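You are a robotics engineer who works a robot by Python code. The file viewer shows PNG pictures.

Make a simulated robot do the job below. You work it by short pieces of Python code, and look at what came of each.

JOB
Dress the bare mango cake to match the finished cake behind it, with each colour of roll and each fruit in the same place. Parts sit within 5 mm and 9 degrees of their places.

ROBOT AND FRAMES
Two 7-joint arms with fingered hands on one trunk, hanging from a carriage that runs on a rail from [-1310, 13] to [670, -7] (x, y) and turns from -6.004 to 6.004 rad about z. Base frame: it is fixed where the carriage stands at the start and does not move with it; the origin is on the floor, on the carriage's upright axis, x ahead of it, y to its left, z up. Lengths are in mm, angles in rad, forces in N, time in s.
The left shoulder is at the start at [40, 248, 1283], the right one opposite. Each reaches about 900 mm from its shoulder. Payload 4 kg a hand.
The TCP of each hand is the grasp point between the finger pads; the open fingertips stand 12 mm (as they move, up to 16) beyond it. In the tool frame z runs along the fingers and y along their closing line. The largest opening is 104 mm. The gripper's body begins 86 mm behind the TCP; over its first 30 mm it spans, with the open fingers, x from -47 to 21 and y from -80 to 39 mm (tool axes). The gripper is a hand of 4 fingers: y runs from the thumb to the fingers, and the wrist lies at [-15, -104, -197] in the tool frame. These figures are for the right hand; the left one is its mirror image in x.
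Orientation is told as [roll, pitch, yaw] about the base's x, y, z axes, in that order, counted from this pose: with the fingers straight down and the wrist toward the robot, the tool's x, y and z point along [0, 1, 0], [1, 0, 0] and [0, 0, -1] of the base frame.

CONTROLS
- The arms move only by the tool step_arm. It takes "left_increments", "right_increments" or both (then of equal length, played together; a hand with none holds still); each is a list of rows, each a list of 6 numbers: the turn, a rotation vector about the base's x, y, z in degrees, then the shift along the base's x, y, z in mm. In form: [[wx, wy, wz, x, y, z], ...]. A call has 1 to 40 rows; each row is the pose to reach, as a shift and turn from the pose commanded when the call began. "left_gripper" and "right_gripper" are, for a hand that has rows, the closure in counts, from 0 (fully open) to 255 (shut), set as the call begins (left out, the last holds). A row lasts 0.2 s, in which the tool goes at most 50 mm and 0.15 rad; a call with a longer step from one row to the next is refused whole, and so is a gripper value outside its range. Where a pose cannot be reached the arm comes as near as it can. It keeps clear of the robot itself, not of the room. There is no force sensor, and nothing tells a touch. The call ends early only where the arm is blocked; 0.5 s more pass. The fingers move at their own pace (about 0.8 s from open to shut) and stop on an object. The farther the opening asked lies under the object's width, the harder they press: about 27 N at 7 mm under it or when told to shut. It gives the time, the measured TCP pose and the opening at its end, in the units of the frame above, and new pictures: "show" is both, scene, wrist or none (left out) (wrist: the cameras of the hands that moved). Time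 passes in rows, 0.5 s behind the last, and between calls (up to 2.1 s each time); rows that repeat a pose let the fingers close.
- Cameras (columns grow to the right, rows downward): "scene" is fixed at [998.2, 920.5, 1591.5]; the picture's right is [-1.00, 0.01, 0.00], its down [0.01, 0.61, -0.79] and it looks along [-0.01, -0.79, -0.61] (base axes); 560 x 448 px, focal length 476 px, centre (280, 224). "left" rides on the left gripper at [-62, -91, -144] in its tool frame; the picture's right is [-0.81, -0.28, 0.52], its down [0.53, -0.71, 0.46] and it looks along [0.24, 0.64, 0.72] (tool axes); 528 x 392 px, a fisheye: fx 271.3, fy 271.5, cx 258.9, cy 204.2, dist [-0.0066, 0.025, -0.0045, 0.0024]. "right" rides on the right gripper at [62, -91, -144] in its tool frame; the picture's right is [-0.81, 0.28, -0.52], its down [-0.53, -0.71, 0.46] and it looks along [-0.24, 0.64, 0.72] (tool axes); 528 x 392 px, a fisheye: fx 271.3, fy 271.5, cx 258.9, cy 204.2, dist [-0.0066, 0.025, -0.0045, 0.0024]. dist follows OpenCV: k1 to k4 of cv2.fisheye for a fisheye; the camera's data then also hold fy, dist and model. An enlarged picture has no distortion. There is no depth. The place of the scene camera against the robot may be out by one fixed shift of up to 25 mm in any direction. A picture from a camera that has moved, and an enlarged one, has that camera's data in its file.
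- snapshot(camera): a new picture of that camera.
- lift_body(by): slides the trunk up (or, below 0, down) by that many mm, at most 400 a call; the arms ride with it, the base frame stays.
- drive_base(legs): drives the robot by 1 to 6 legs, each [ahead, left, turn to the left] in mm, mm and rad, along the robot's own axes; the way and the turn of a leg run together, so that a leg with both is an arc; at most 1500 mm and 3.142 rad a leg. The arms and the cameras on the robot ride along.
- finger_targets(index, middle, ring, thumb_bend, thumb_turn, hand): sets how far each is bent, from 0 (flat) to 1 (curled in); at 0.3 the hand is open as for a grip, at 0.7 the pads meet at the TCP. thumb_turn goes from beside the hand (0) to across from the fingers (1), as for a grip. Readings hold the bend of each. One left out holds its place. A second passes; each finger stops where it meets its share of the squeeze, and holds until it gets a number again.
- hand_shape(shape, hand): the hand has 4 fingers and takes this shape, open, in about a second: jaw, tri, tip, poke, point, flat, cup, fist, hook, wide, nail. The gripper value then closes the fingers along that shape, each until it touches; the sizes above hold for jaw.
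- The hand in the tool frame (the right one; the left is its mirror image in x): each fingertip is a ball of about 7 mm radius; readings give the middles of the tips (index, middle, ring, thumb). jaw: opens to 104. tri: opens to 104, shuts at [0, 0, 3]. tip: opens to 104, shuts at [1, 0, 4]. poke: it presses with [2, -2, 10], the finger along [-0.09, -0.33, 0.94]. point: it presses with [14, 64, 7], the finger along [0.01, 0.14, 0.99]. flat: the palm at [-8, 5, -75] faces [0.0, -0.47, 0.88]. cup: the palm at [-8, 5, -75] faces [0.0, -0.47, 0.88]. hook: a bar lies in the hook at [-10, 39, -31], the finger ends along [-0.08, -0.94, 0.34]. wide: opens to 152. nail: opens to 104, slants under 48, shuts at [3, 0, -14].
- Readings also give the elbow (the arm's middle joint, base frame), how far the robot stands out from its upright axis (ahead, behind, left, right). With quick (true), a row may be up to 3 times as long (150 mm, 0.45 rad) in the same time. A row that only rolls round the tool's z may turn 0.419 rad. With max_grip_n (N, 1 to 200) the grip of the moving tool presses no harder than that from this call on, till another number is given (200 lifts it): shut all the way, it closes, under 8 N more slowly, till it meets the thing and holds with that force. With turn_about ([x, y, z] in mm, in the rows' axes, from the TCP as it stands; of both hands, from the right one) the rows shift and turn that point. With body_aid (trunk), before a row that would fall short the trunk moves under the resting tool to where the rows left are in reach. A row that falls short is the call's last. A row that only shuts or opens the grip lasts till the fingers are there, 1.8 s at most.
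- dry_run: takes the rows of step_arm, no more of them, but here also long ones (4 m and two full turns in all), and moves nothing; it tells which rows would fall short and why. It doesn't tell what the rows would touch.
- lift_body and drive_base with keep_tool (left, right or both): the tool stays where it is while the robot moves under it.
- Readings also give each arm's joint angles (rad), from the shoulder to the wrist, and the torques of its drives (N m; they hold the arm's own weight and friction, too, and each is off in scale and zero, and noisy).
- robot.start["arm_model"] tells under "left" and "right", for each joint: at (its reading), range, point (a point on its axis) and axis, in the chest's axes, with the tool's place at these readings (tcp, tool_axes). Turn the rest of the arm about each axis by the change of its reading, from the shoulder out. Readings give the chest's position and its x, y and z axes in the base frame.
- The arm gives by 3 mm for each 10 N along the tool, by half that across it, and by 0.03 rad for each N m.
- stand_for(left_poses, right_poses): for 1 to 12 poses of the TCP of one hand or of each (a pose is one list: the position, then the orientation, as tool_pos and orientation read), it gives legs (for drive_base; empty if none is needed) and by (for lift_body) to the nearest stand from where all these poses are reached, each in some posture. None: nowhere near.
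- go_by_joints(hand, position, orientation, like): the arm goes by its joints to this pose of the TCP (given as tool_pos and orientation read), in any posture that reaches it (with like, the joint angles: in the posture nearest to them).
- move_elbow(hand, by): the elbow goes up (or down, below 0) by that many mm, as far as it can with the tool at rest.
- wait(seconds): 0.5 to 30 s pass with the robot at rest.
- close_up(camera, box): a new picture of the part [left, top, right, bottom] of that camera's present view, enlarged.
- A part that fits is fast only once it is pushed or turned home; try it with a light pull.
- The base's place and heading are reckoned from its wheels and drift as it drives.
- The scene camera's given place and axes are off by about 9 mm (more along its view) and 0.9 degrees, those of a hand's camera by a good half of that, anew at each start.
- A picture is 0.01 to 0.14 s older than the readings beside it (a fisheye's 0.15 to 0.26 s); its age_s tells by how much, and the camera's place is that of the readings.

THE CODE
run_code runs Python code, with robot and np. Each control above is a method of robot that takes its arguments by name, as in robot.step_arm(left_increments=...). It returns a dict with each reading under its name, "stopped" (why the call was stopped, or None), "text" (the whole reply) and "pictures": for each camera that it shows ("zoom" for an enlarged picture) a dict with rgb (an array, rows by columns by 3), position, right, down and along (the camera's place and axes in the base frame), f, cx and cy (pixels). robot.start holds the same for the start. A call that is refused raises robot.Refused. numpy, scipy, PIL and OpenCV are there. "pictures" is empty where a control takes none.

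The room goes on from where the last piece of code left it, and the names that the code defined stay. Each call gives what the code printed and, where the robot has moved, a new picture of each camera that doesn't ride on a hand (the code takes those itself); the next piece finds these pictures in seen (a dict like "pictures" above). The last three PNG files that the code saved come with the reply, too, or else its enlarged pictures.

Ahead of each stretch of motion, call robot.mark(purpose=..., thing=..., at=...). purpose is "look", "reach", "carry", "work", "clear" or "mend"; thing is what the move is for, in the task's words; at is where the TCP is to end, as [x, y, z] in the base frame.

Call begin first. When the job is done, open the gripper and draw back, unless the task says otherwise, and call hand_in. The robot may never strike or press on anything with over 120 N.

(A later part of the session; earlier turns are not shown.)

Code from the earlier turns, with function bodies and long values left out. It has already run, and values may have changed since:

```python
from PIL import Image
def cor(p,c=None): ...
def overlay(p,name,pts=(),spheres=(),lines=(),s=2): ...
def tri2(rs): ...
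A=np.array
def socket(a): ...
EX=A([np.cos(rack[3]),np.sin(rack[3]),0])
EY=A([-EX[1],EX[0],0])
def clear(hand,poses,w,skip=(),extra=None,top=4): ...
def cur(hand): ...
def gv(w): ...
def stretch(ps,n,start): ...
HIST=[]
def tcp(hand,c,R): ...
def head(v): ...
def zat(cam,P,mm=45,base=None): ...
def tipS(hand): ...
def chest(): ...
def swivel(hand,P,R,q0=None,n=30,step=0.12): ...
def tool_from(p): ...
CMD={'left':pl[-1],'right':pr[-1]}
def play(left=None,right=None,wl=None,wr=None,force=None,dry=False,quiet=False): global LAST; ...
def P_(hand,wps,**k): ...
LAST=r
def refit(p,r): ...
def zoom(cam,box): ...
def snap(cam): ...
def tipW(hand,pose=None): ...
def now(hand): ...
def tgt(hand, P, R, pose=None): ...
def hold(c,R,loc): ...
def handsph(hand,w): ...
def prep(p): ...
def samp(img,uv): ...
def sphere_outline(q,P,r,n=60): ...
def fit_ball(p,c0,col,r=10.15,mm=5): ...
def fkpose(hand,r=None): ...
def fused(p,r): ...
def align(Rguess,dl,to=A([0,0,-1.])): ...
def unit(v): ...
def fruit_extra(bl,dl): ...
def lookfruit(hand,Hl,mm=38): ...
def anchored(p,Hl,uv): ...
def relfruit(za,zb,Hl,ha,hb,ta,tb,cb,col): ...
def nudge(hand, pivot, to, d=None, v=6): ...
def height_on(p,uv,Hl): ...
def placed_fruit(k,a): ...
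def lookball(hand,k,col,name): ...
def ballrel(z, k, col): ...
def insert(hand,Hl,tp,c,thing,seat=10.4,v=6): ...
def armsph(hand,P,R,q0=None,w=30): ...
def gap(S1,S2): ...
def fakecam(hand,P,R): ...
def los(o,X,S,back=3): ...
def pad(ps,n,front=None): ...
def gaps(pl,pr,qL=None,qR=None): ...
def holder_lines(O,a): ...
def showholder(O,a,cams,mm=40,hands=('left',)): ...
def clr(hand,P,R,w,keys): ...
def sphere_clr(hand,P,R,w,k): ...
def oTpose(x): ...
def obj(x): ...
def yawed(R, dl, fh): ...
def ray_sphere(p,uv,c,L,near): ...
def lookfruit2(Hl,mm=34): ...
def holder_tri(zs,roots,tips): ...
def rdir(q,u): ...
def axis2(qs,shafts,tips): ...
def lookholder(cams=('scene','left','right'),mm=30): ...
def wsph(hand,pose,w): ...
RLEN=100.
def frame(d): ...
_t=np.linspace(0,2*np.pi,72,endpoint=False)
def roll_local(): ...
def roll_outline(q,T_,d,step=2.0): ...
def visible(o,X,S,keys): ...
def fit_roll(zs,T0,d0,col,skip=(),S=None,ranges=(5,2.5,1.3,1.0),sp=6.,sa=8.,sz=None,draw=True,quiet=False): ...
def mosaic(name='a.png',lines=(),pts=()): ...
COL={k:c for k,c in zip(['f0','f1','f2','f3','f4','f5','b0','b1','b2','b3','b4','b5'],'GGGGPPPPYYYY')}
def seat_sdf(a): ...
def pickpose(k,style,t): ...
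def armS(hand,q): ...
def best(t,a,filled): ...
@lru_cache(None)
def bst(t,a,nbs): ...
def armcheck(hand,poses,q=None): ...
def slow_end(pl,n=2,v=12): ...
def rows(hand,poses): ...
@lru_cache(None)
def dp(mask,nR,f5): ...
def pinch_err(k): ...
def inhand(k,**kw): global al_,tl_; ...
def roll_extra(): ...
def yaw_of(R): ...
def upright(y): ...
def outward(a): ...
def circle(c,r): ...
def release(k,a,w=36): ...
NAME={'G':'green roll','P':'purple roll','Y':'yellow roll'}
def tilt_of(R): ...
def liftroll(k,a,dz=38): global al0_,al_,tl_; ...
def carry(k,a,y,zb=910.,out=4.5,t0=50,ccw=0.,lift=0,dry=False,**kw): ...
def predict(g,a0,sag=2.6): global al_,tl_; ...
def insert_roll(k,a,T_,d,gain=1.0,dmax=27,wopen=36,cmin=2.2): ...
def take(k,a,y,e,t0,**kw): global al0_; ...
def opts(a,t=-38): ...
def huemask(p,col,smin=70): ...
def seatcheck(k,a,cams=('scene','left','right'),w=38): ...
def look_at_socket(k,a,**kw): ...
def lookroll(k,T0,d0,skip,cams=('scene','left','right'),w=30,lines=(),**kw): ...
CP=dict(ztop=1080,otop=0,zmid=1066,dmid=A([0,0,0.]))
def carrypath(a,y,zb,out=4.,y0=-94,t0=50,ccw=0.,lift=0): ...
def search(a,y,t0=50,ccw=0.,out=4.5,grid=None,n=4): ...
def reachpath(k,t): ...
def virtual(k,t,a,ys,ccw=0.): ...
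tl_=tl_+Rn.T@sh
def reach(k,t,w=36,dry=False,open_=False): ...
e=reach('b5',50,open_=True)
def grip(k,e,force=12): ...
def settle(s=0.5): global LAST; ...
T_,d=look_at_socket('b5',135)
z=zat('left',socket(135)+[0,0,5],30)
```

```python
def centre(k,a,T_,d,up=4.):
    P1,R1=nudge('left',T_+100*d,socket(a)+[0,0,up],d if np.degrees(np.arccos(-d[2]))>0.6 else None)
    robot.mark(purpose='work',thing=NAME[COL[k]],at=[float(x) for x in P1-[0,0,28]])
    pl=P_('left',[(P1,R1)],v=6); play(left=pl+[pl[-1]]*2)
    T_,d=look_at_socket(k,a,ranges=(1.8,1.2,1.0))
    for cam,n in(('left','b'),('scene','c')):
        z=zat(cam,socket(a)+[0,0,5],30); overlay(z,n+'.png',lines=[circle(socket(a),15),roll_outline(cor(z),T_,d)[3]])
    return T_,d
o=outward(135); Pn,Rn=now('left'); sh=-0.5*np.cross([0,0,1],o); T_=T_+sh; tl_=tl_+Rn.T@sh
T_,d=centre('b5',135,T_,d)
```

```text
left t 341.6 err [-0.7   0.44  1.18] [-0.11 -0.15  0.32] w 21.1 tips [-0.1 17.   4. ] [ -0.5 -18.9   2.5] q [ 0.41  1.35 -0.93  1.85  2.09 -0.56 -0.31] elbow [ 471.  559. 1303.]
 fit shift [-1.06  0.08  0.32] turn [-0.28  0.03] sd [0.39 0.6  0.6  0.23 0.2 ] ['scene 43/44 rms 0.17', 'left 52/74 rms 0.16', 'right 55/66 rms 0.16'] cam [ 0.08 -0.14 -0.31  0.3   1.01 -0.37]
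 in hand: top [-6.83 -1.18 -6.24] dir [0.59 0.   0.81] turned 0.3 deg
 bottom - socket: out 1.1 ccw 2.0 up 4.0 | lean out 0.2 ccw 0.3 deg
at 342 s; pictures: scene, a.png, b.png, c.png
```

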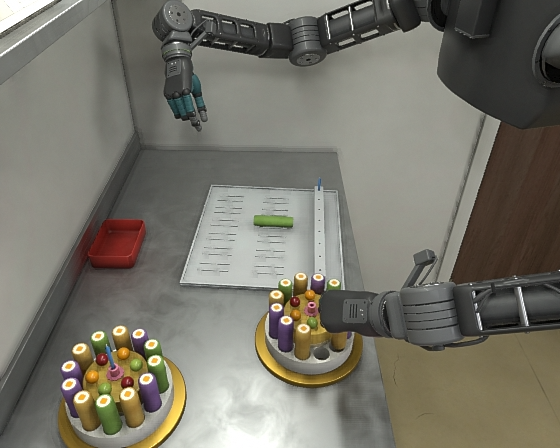

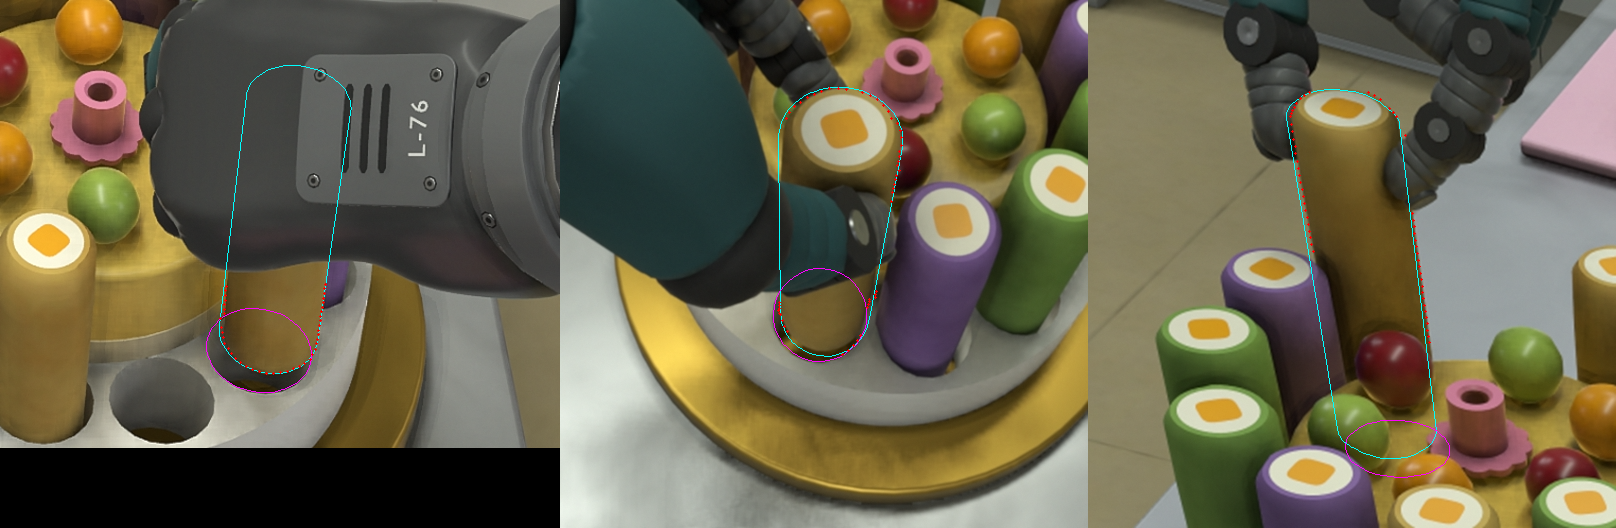

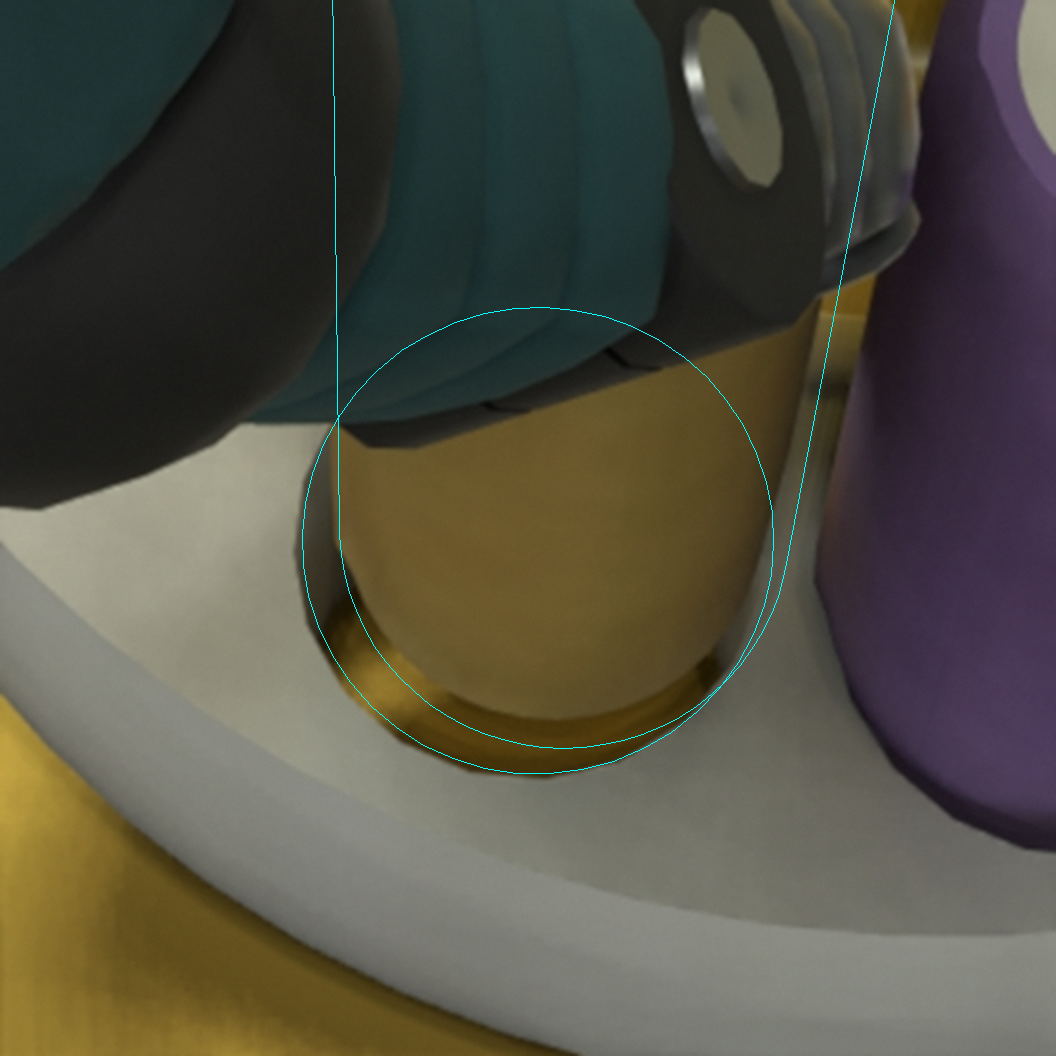

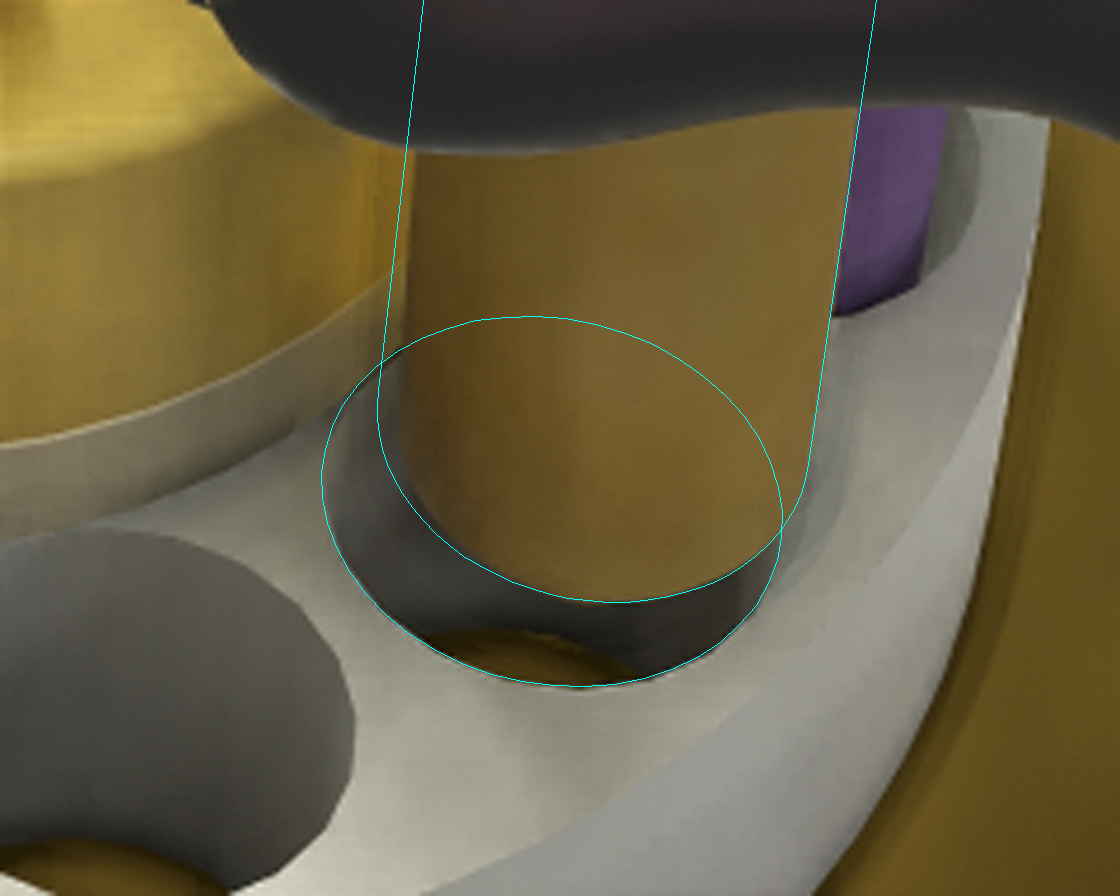

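```python
Pc,Rc=CMD['left']; pl=P_('left',[(Pc+[2.3,0.1,-2.5],Rc)],v=3); play(left=pl+[pl[-1]]*2)
def look2(k,a):
    T_,d=look_at_socket(k,a,ranges=(1.8,1.2,1.0)); ims=[]
    for cam in('scene','left'):
        z=zat(cam,socket(a)+[0,0,5],30); overlay(z,'b.png',lines=[circle(socket(a),15),roll_outline(cor(z),T_,d)[3]],s=1); ims.append(Image.open('b.png').copy())
    M=Image.new('RGB',(sum(i.width for i in ims),528)); M.paste(ims[0],(0,0)); M.paste(ims[1],(ims[0].width,0)); M.resize((M.width*3//2,792),Image.LANCZOS).save('b.png'); return T_,d
T_,d=look2('b5',135)
```

```text
left t 342.7 err [-1.   -0.16  0.68] [-0.11 -0.15  0.32] w 21.1 tips [-0.1 17.   4. ] [ -0.5 -18.9   2.5] q [ 0.41  1.33 -0.93  1.83  2.09 -0.56 -0.31] elbow [ 472.  559. 1297.]
 fit shift [ 1.71 -0.43 -0.14] turn [-2.05 -0.45] sd [0.37 0.58 0.58 0.19 0.16] ['scene 45/46 rms 0.20', 'left 68/77 rms 0.20', 'right 67/85 rms 0.22'] cam [-0.18 -0.19 -0.2   1.26  0.69 -0.75]
 in hand: top [-6.99  1.04 -5.96] dir [ 0.6  -0.03  0.8 ] turned 2.1 deg
 bottom - socket: out 1.0 ccw 0.4 up 1.1 | lean out 2.1 ccw 1.2 deg
at 343 s; pictures: scene, a.png, b.png
```

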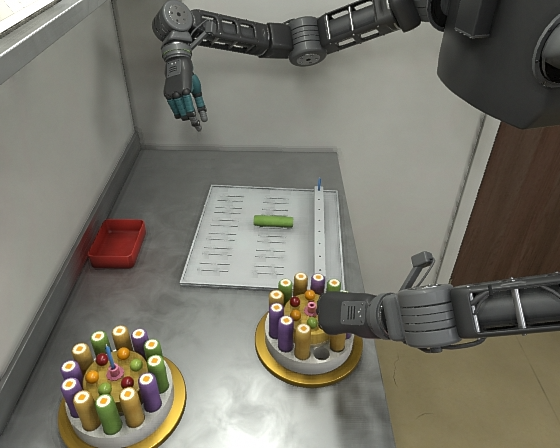

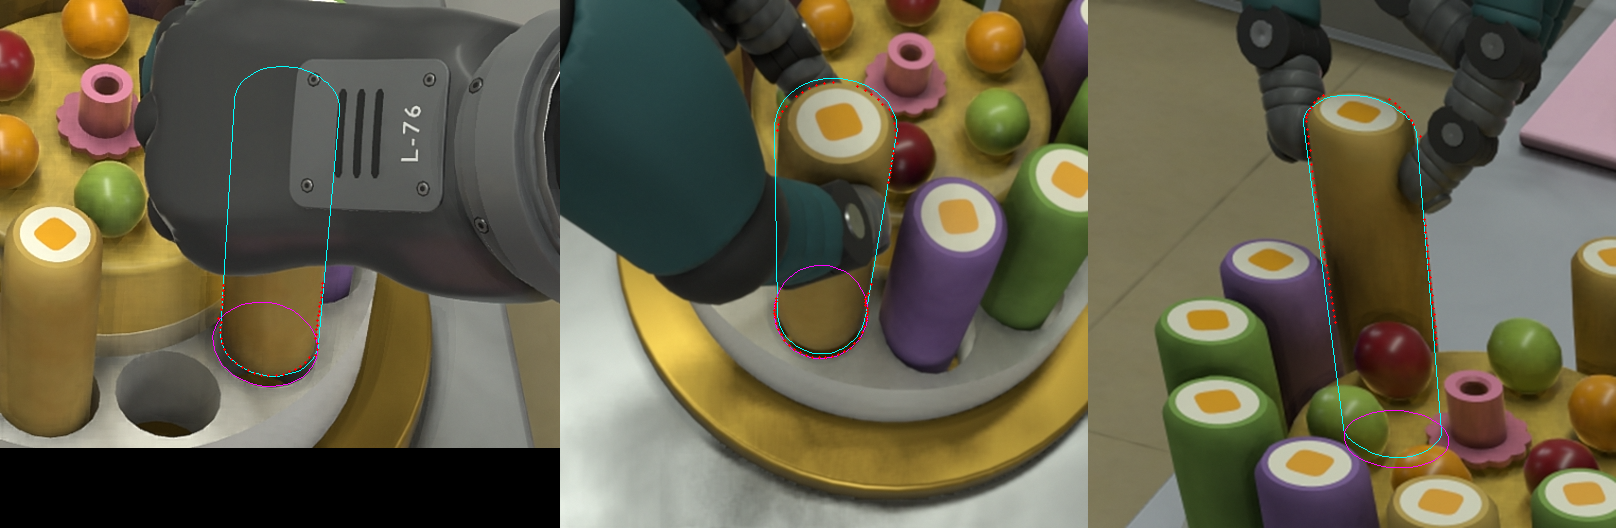

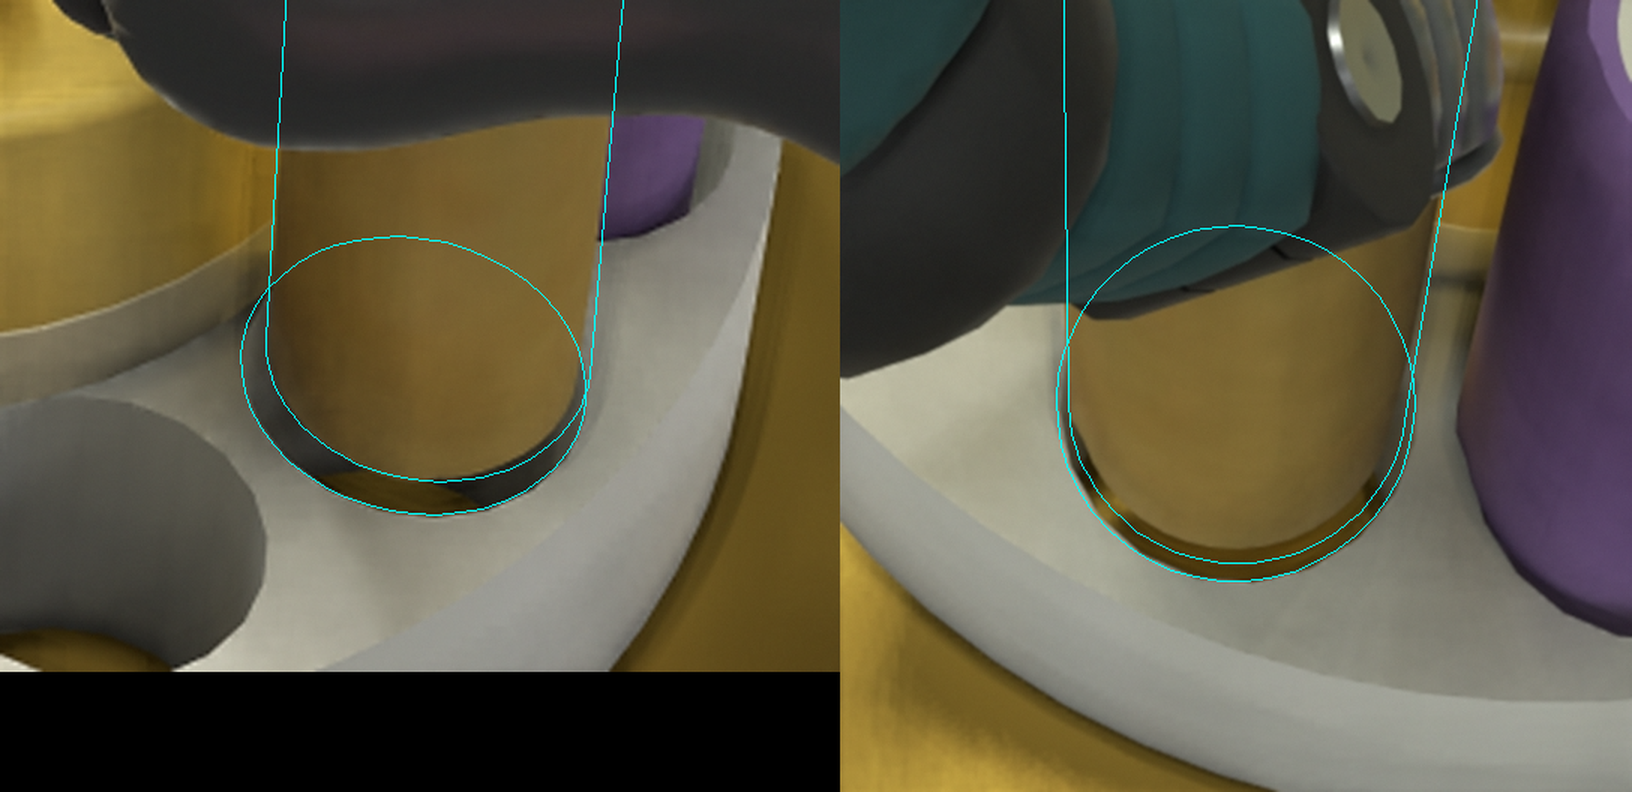

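```python
Pc,Rc=CMD['left']; pl=P_('left',[(Pc+[0,0,-8.5],Rc)],v=4); play(left=pl+[pl[-1]])
T_,d=look2('b5',135)
```

```text
left t 343.8 err [ 0.   -0.06 -0.32] [-0.11 -0.15  0.32] w 21.1 tips [-0.1 17.   4. ] [ -0.5 -18.9   2.5] q [ 0.4   1.32 -0.93  1.81  2.09 -0.56 -0.33] elbow [ 472.  558. 1292.]
 fit shift [ 0.36  0.11 -2.07] turn [-0.22 -0.78] sd [0.46 0.68 0.78 0.36 0.26] ['scene 16/19 rms 0.33', 'left 37/47 rms 0.17', 'right 60/74 rms 0.27'] cam [-0.13 -0.01  0.22  0.38 -0.68 -0.97]
 in hand: top [-5.77  1.45 -4.28] dir [ 0.61 -0.04  0.79] turned 0.8 deg
 bottom - socket: out 1.3 ccw -1.1 up -9.6 | lean out 2.8 ccw 0.7 deg
at 344 s; pictures: scene, a.png, b.png
```

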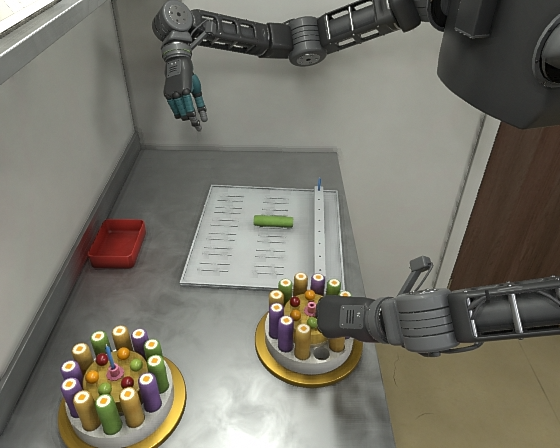

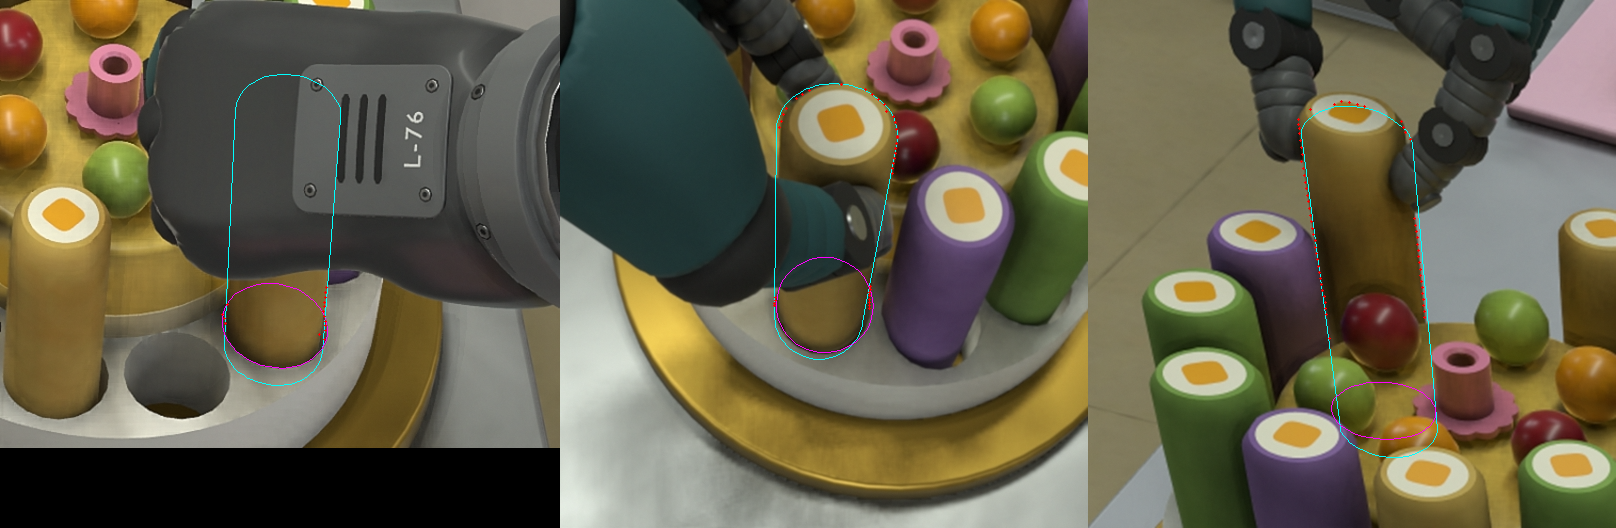

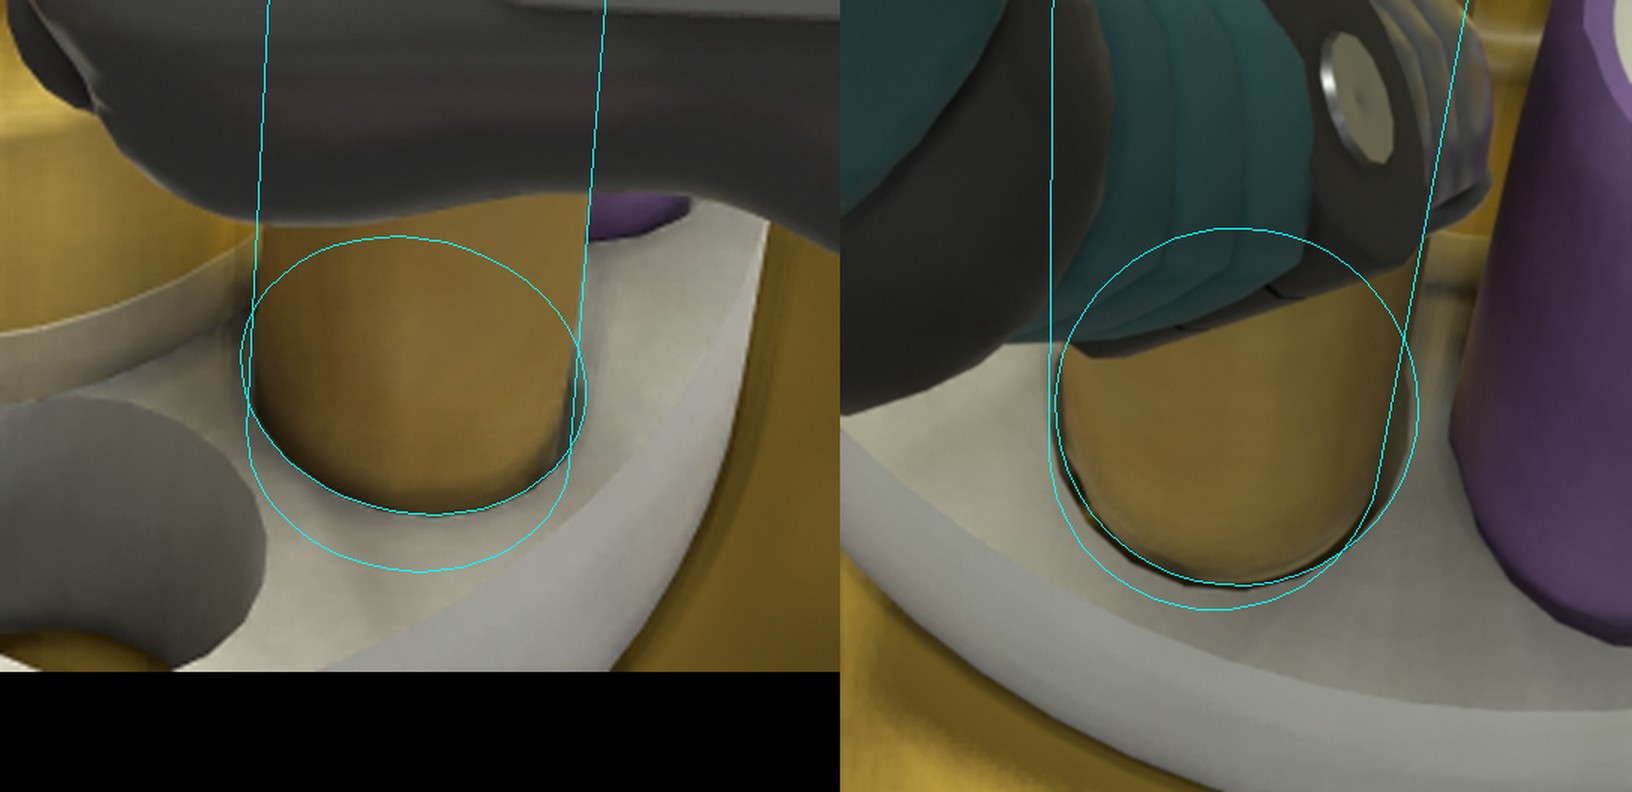

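```python
Pc,Rc=CMD['left']; o=outward(135); mv=2.0*o+[0,0,-18.5]; Pn,Rn=now('left'); print(clear('left',[(Pn+mv,Rn)],39))
play(left=P_('left',[(Pc+mv,Rc)],v=7))
Pn,Rn=now('left'); T_,d=lookroll('b5',socket(135)+[0,0,74],A([0,0,-1.]),(),lines=[circle(socket(135),15)],sa=1.5,sp=1.5,sz=5,ranges=(3,2,1.0)); print(T_-socket(135))
```

```text
[(8.9, 'pgE', 'row0', 's0'), (9.7, 's75', 'row0', 's29'), (12.3, 's165', 'row0', 's1'), (13.2, 'prT', 'row0', 's0')]
left t 345.2 err [0.62 1.13 0.68] [-0.11 -0.15  0.32] w 21.1 tips [-0.1 17.   4. ] [ -0.5 -18.9   2.5] q [ 0.41  1.29 -0.98  1.77  2.12 -0.55 -0.39] elbow [ 476.  554. 1286.]
 fit shift [ 1.63  1.31 -1.63] turn [-0.72  0.36] sd [0.67 0.67 0.84 0.83 1.  ] [None, 'left 23/33 rms 0.19', 'right 46/56 rms 0.30'] cam [ 0.   -0.   -0.12 -0.1   0.47 -0.59]
[ 1.8   1.37 72.37]
at 345 s; pictures: scene, a.png
```

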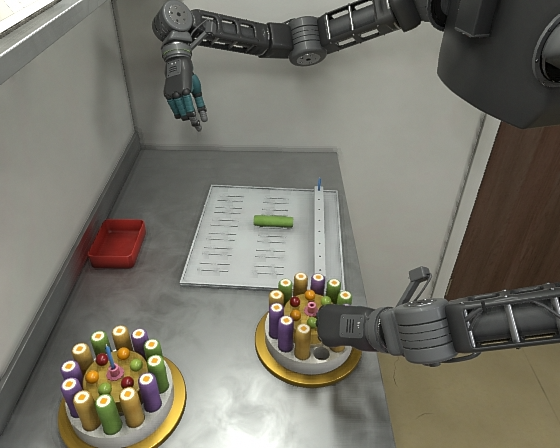

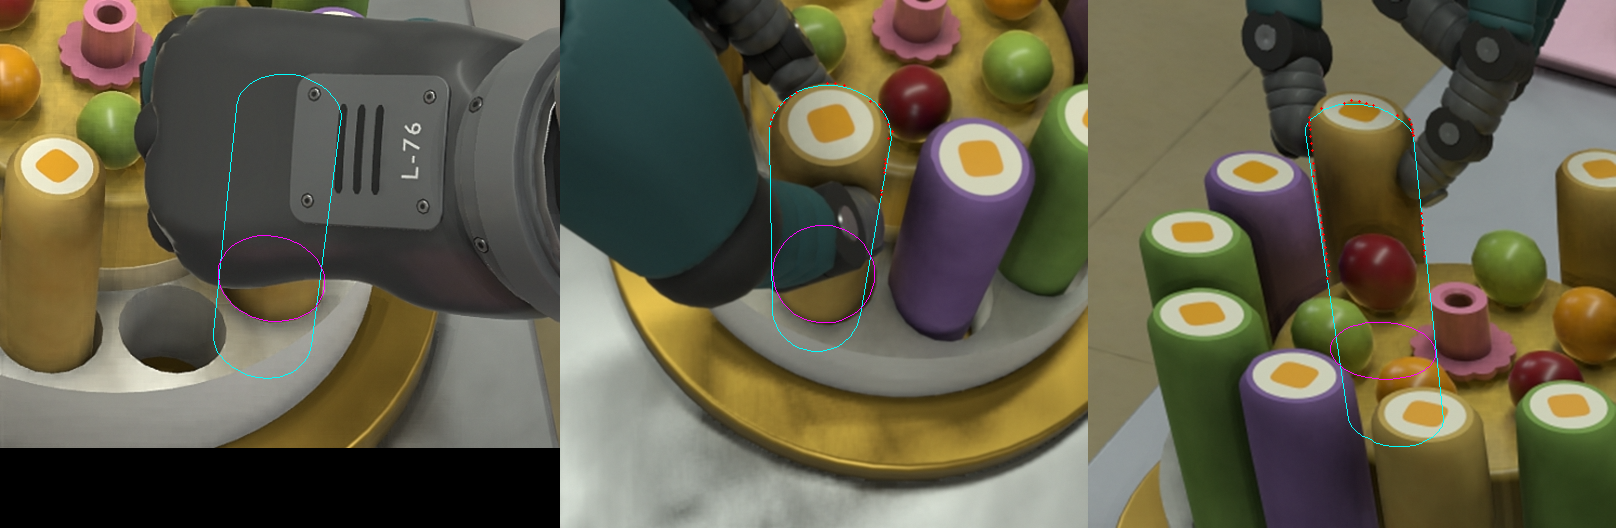

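```python
release('b5',135); T_,d=seatcheck('b5',135); assert abs(T_[2]-socket(135)[2]-67.8)<2.5
CP.update(ztop=1086,otop=0,zmid=1070,dmid=A([0,0,0.]))
for t in (50,55):
    print('tilt',t); virtual('f3',t,105,(82,86,90,94,98))
```

```text
left t 346.4 err [0.52 1.03 0.88] [-0.11 -0.15  0.32] w 35.5 tips [ 0.1 25.9  3.8] [  0.2 -25.6   3.7] q [ 0.41  1.29 -0.98  1.77  2.12 -0.55 -0.39] elbow [ 476.  554. 1286.]
 fit shift [-0.1   0.36 -2.97] turn [ 1.15 -0.64] sd [0.64 0.66 0.88 1.09 1.18] [None, 'left 22/33 rms 0.13', 'right 30/51 rms 0.20'] cam [-0.    0.    0.33  0.32  1.08 -0.82]
 socket 135 top over ring 65.0 off [-0.38  0.25] lean 1.3
Traceback (most recent call last):
  File "code189", line 1, in <module>
    release('b5',135); T_,d=seatcheck('b5',135); assert abs(T_[2]-socket(135)[2]-67.8)<2.5
                                                        ^^^^^^^^^^^^^^^^^^^^^^^^^^^^^^^^^^
AssertionError
at 346 s; pictures: scene, a.png
```

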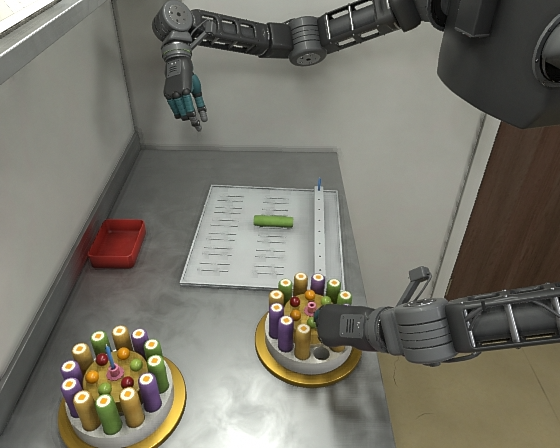

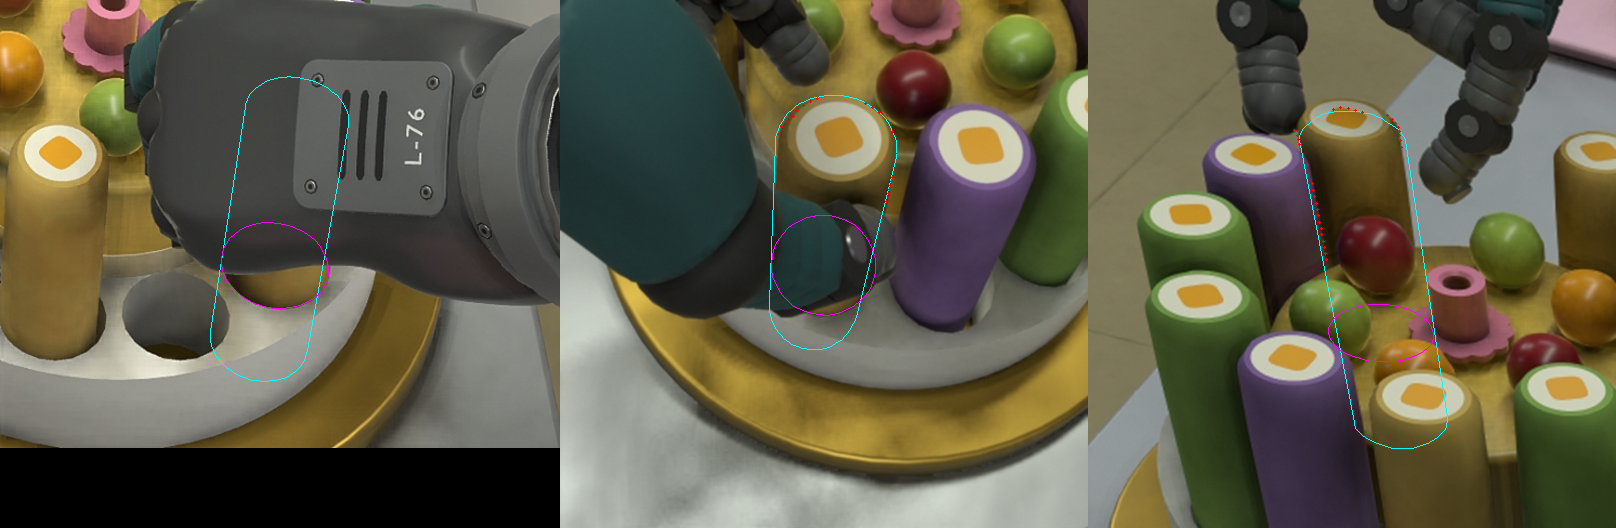

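```python
CP.update(ztop=1086,otop=0,zmid=1070,dmid=A([0,0,0.]))
for t in (50,55):
    print('tilt',t); virtual('f3',t,105,(82,86,90,94,98))
```

```text
tilt 50
reach [(5.6, 'floor', 'row19', 's0'), (7.2, 's135', 'row0', 's1'), (11.8, 'rack', 'row19', 's4')]
82 [(7.1, 's135', 'row24', 's82'), (7.1, 's75', 'row24', 's82')] [(1.4, 's135', 'row0', 's23')]  [('rack', 82), ('table', 106)] margin 0.09 err 0.0 elbow [ 402.  297. 1075.] q [-0.34  0.25 -0.15  2.17 -0.43 -1.15  1.72] | every row is in reach
86 [(7.1, 's135', 'row25', 's82'), (7.1, 's75', 'row25', 's82')] [(2.6, 's135', 'row0', 's21')]  [('rack', 82), ('table', 106)] margin 0.09 err 0.0 elbow [ 409.  287. 1072.] q [-0.33  0.21 -0.17  2.16 -0.5  -1.2   1.77] | every row is in reach
90 [(7.1, 's135', 'row25', 's82'), (7.1, 's75', 'row25', 's82')] [(3.8, 's135', 'row0', 's21')]  [('rack', 82), ('table', 106)] margin 0.10 err 0.0 elbow [ 416.  277. 1069.] q [-0.31  0.18 -0.18  2.15 -0.57 -1.24  1.82] | every row is in reach
94 [(7.1, 's135', 'row26', 's82'), (7.1, 's75', 'row26', 's82')] [(4.6, 's135', 'row0', 's46')]  [('rack', 82), ('table', 106)] margin 0.11 err 0.0 elbow [ 424.  268. 1066.] q [-0.29  0.14 -0.2   2.13 -0.63 -1.29  1.86] | every row is in reach
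98 [(7.1, 's135', 'row26', 's82'), (7.1, 's75', 'row26', 's82')] [(4.2, 's135', 'row0', 's46')]  [('rack', 82), ('table', 106)] margin 0.13 err 0.0 elbow [ 433.  259. 1064.] q [-0.27  0.11 -0.21  2.11 -0.69 -1.34  1.91] | every row is in reach
tilt 55
reach [(5.6, 'floor', 'row19', 's0'), (6.7, 'rack', 'row19', 's4'), (7.5, 's135', 'row0', 's1')]
82 [(7.1, 's135', 'row24', 's82'), (7.1, 's75', 'row24', 's82')] [(1.7, 's135', 'row0', 's23')]  [('rack', 76), ('table', 93)] margin 0.11 err 0.0 elbow [ 418.  287. 1069.] q [-0.3   0.2  -0.14  2.16 -0.43 -1.24  1.61] | every row is in reach
86 [(7.1, 's135', 'row25', 's82'), (7.1, 's75', 'row25', 's82')] [(3.5, 's135', 'row0', 's23')]  [('rack', 76), ('table', 93)] margin 0.11 err 0.0 elbow [ 425.  276. 1066.] q [-0.28  0.16 -0.16  2.15 -0.5  -1.28  1.66] | every row is in reach
90 [(7.1, 's135', 'row25', 's82'), (7.1, 's75', 'row25', 's82')] [(5.2, 's135', 'row0', 's21')]  [('rack', 76), ('table', 93)] margin 0.13 err 0.0 elbow [ 433.  265. 1064.] q [-0.27  0.13 -0.17  2.14 -0.56 -1.32  1.7 ] | every row is in reach
94 [(7.1, 's135', 'row26', 's82'), (7.1, 's75', 'row26', 's82')] [(6.1, 'pgE', 'row0', 's1')]  [('rack', 76), ('table', 93)] margin 0.14 err 0.0 elbow [ 441.  255. 1062.] q [-0.25  0.09 -0.18  2.12 -0.63 -1.36  1.75] | every row is in reach
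98 [(7.1, 's135', 'row26', 's82'), (7.1, 's75', 'row26', 's82')] [(5.1, 'pgE', 'row0', 's1')]  [('rack', 76), ('table', 93)] margin 0.15 err 0.0 elbow [ 449.  246. 1061.] q [-0.23  0.06 -0.19  2.1  -0.68 -1.4   1.79] | every row is in reach
at 346 s; pictures: scene
```

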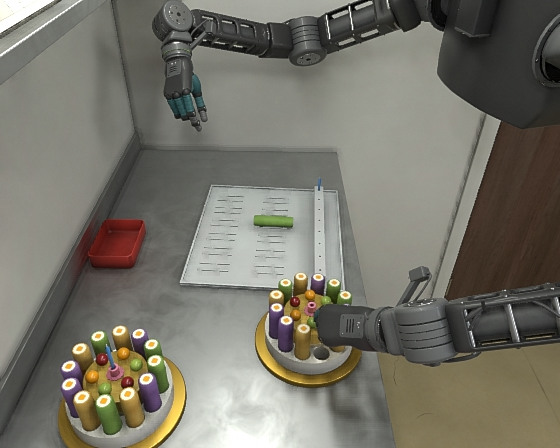

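```python
e=reach('f3',53)
```

```text
24 [(2.9, 'f3', 'row23', 's1'), (4.3, 'floor', 'row23', 's0'), (7.4, 's135', 'row0', 's1'), (7.7, 'rack', 'row23', 's4'), (11.7, 'table', 'row23', 's0')] arm clear [('rack', 77), ('table', 97)] margin 0.33 err 0.0 elbow [ 635.  371. 1
left t 351.5 err [-0.48 -0.37  1.23] [0.12 0.05 0.28] w 35.8 tips [ 0.1 25.9  3.8] [  0.2 -25.6   3.7] q [ 0.56  0.36 -1.52  1.64 -0.12 -0.39 -0.33] elbow [ 638.  371. 1117.]
pinch err along/side/up [-0.67 -0.89  0.2 ]
at 352 s; pictures: scene, b.png
```

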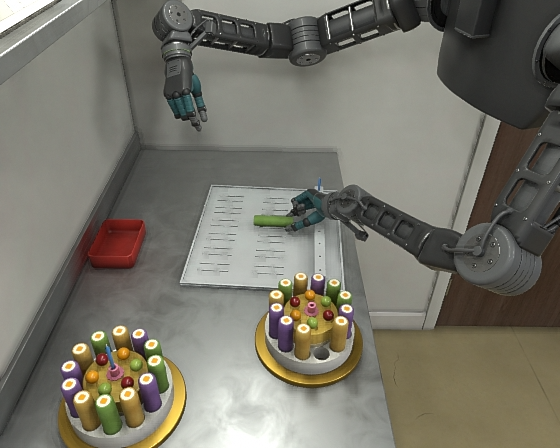

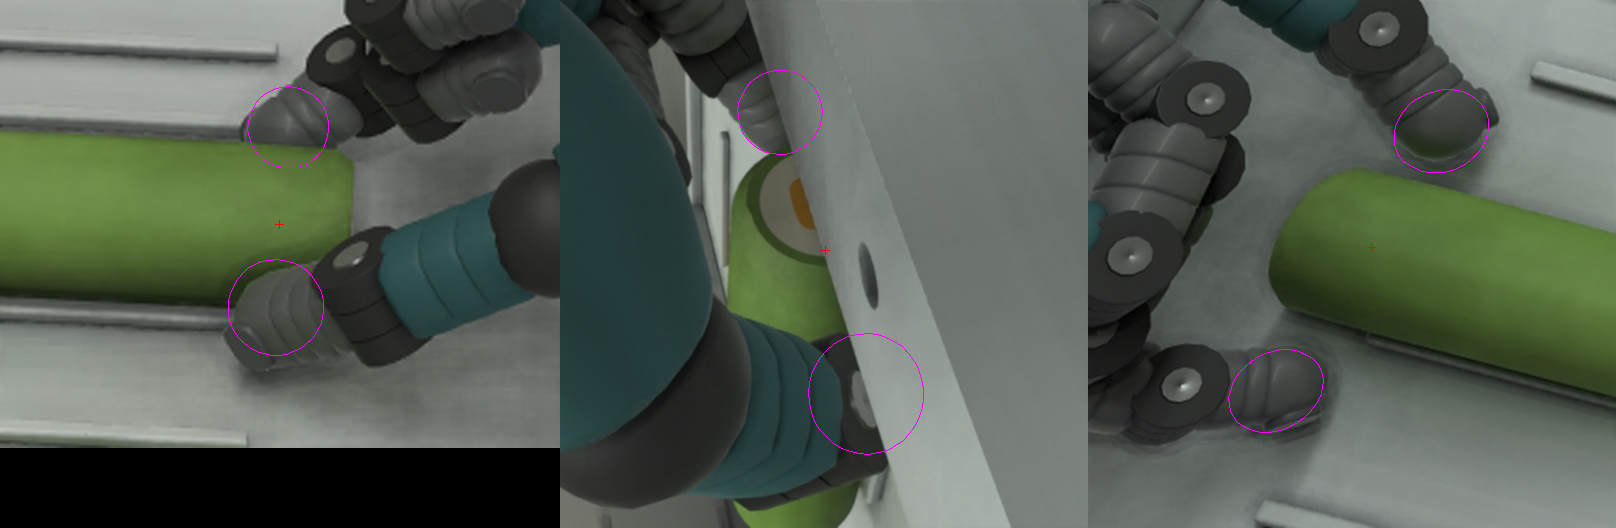

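```python
def carry(k,a,y,zb=910.,out=4.5,t0=50,ccw=0.,lift=0,dry=False,**kw):
    pl,hv=carrypath(a,y,zb,out,t0=t0,ccw=ccw,lift=lift); pl=slow_end(pl,2,16); pl=pl+[pl[-1]]*2
    c=clear('left',pl[2 if lift else 0:],25,extra=roll_extra(),top=3); print(len(pl),c,armcheck('left',pl)[:80])
    if dry: return
    assert c[0][0]>2 and armcheck.res[0]>5 and armcheck.res[2]<2
    tx=play(left=pl,dry=True)['text']; assert tx.startswith('every'),tx
    play(left=pl); return look2(k,a)
def look2(k,a,**kw):
    T_,d=look_at_socket(k,a,**kw); ims=[]
    for cam in('scene','left'):
        z=zat(cam,socket(a)+[0,0,5],30); overlay(z,'b.png',lines=[circle(socket(a),15),roll_outline(cor(z),T_,d)[3]],s=1); ims.append(Image.open('b.png').copy())
    M=Image.new('RGB',(sum(i.width for i in ims),528)); M.paste(ims[0],(0,0)); M.paste(ims[1],(ims[0].width,0)); M.resize((M.width*3//2,792),Image.LANCZOS).save('b.png'); return T_,d
CP.update(ztop=1088,otop=9,zmid=1072,dmid=A([0,0,0.]))
T_,d=take('f3',105,93,e,53,ccw=-0.5,zb=913.,out=4.5)
```

```text
left t 352.6 err [-0.28 -0.47  1.33] [0.12 0.05 0.28] w 24.4 tips [-0.2 16.9  5.3] [  0.2 -19.4   2.6] q [ 0.56  0.36 -1.52  1.64 -0.12 -0.39 -0.33] elbow [ 638.  371. 1117.]
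 at grasp [-0.56 -0.55  4.14] [0.6  0.01 0.8 ]
34 [(6.0, 'cake', 'row29', 's82'), (6.6, 's75', 'row29', 's79'), (7.6, 's135', 'row29', 's79')] arm clear [('rack', 94), ('table', 116)] margin 0.11 err 0.0 elbow [ 438.  268. 
left t 359.6 err [0.23 0.63 0.48] [ 0.22 -0.28  0.16] w 21.6 tips [-0.8 17.5  3.9] [ -0.9 -18.9   2.9] q [-0.24  0.22 -0.21  2.21 -0.54 -1.44  1.8 ] elbow [ 436.  294. 1068.]
 fit shift [-0.41  0.66 -1.88] turn [0.04 2.17] sd [0.28 0.46 0.5  0.1  0.19] ['scene 110/116 rms 0.10', 'left 41/58 rms 0.10', 'right 79/83 rms 0.20'] cam [ 0.02 -0.06 -0.23  0.12  1.11 -1.24]
 in hand: top [-5.97  0.56 -4.42] dir [ 0.56 -0.03  0.83] turned 2.2 deg
 bottom - socket: out 3.2 ccw 0.8 up 8.7 | lean out -2.0 ccw 0.5 deg
at 360 s; pictures: scene, a.png, b.png
```

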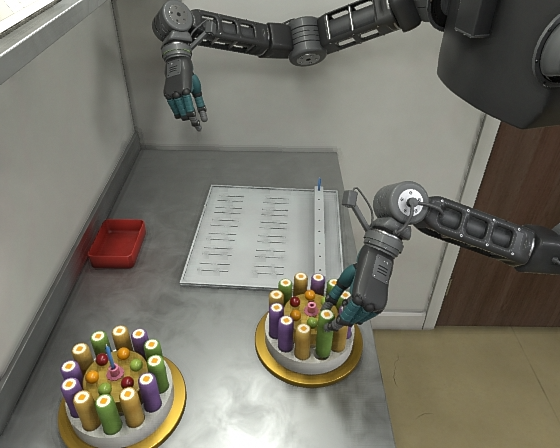

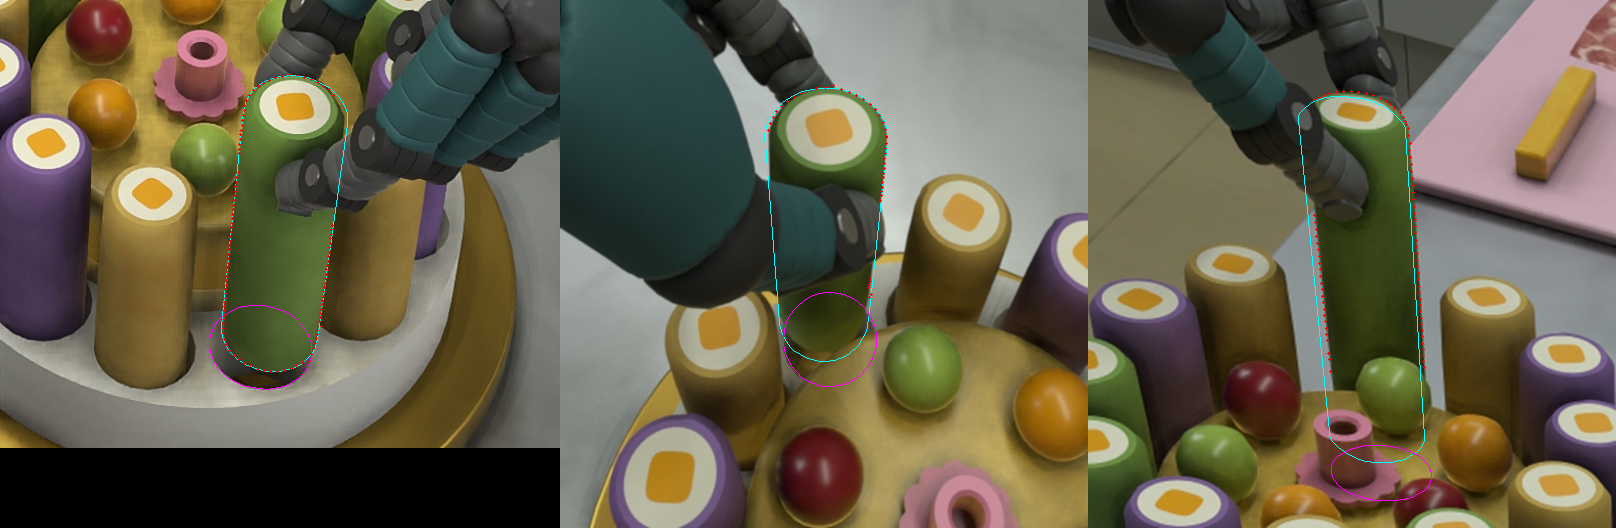

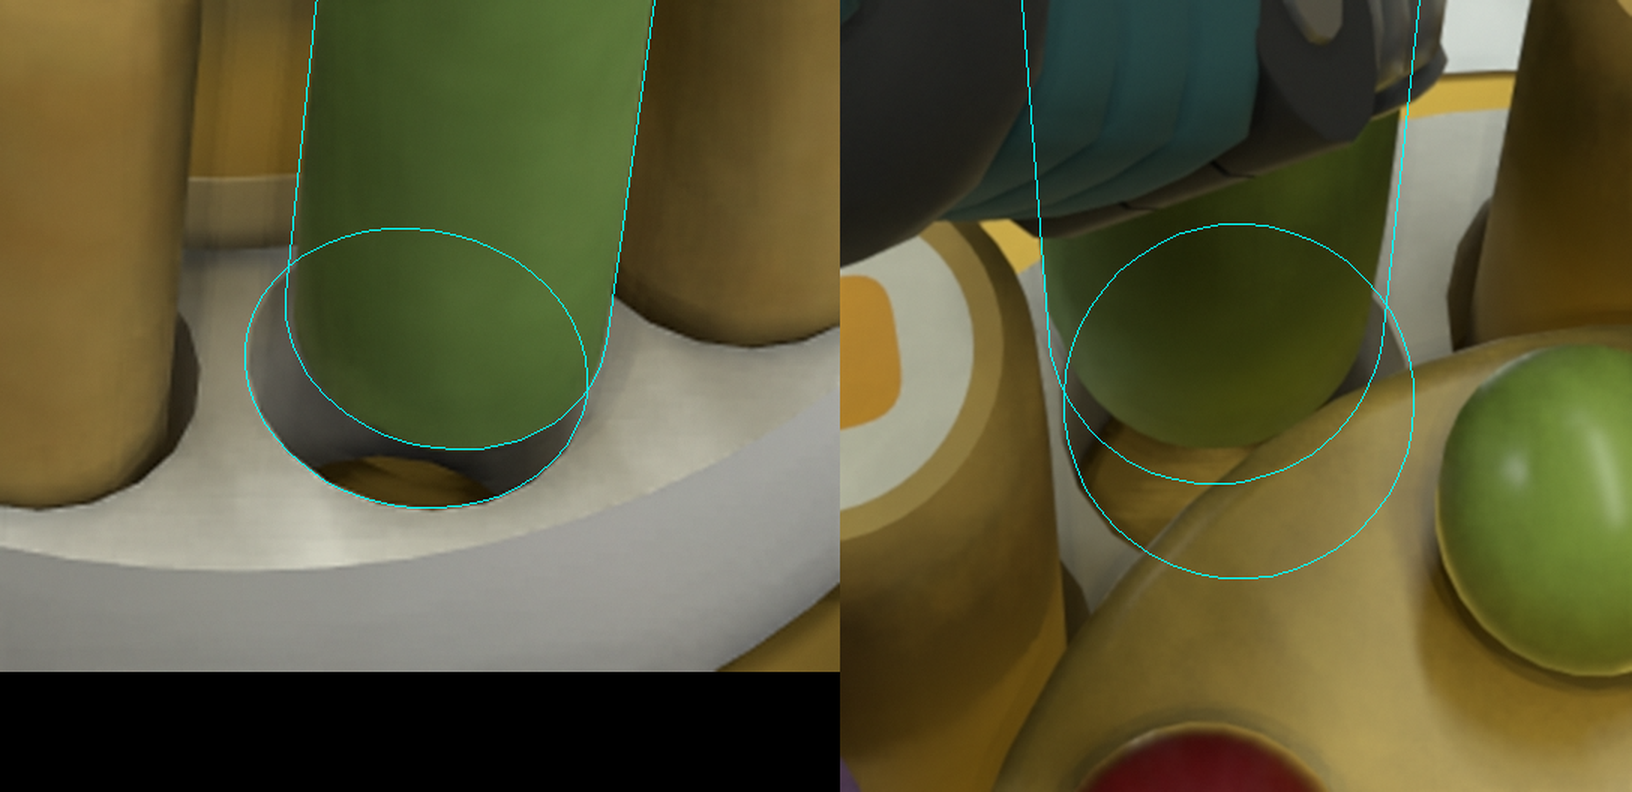

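```python
RR=13.5
def roll_local():
    return np.vstack([np.c_[r*np.cos(_t),r*np.sin(_t),np.full(72,s)] for s,r in((0,11.3),(2.4,RR),(RLEN-2.4,RR),(RLEN,11.3))])
Pn,Rn=now('left'); d1=unit(d+np.radians(1.2)*outward(105)); al_=Rn.T@d1
T_,d=look2('f3',105,ranges=(2.2,1.5,1.0))
```

```text
fit shift [ 0.51 -0.17  0.76] turn [0.09 0.33] sd [0.28 0.46 0.49 0.09 0.17] ['scene 113/116 rms 0.19', 'left 41/59 rms 0.11', 'right 84/84 rms 0.07'] cam [-0.   -0.03 -0.27  0.36  1.11 -0.68]
 in hand: top [-6.8   0.43 -4.77] dir [ 0.57 -0.02  0.82] turned 0.3 deg
 bottom - socket: out 4.5 ccw 0.4 up 9.4 | lean out -1.1 ccw 0.5 deg
at 360 s; pictures: a.png, b.png
```

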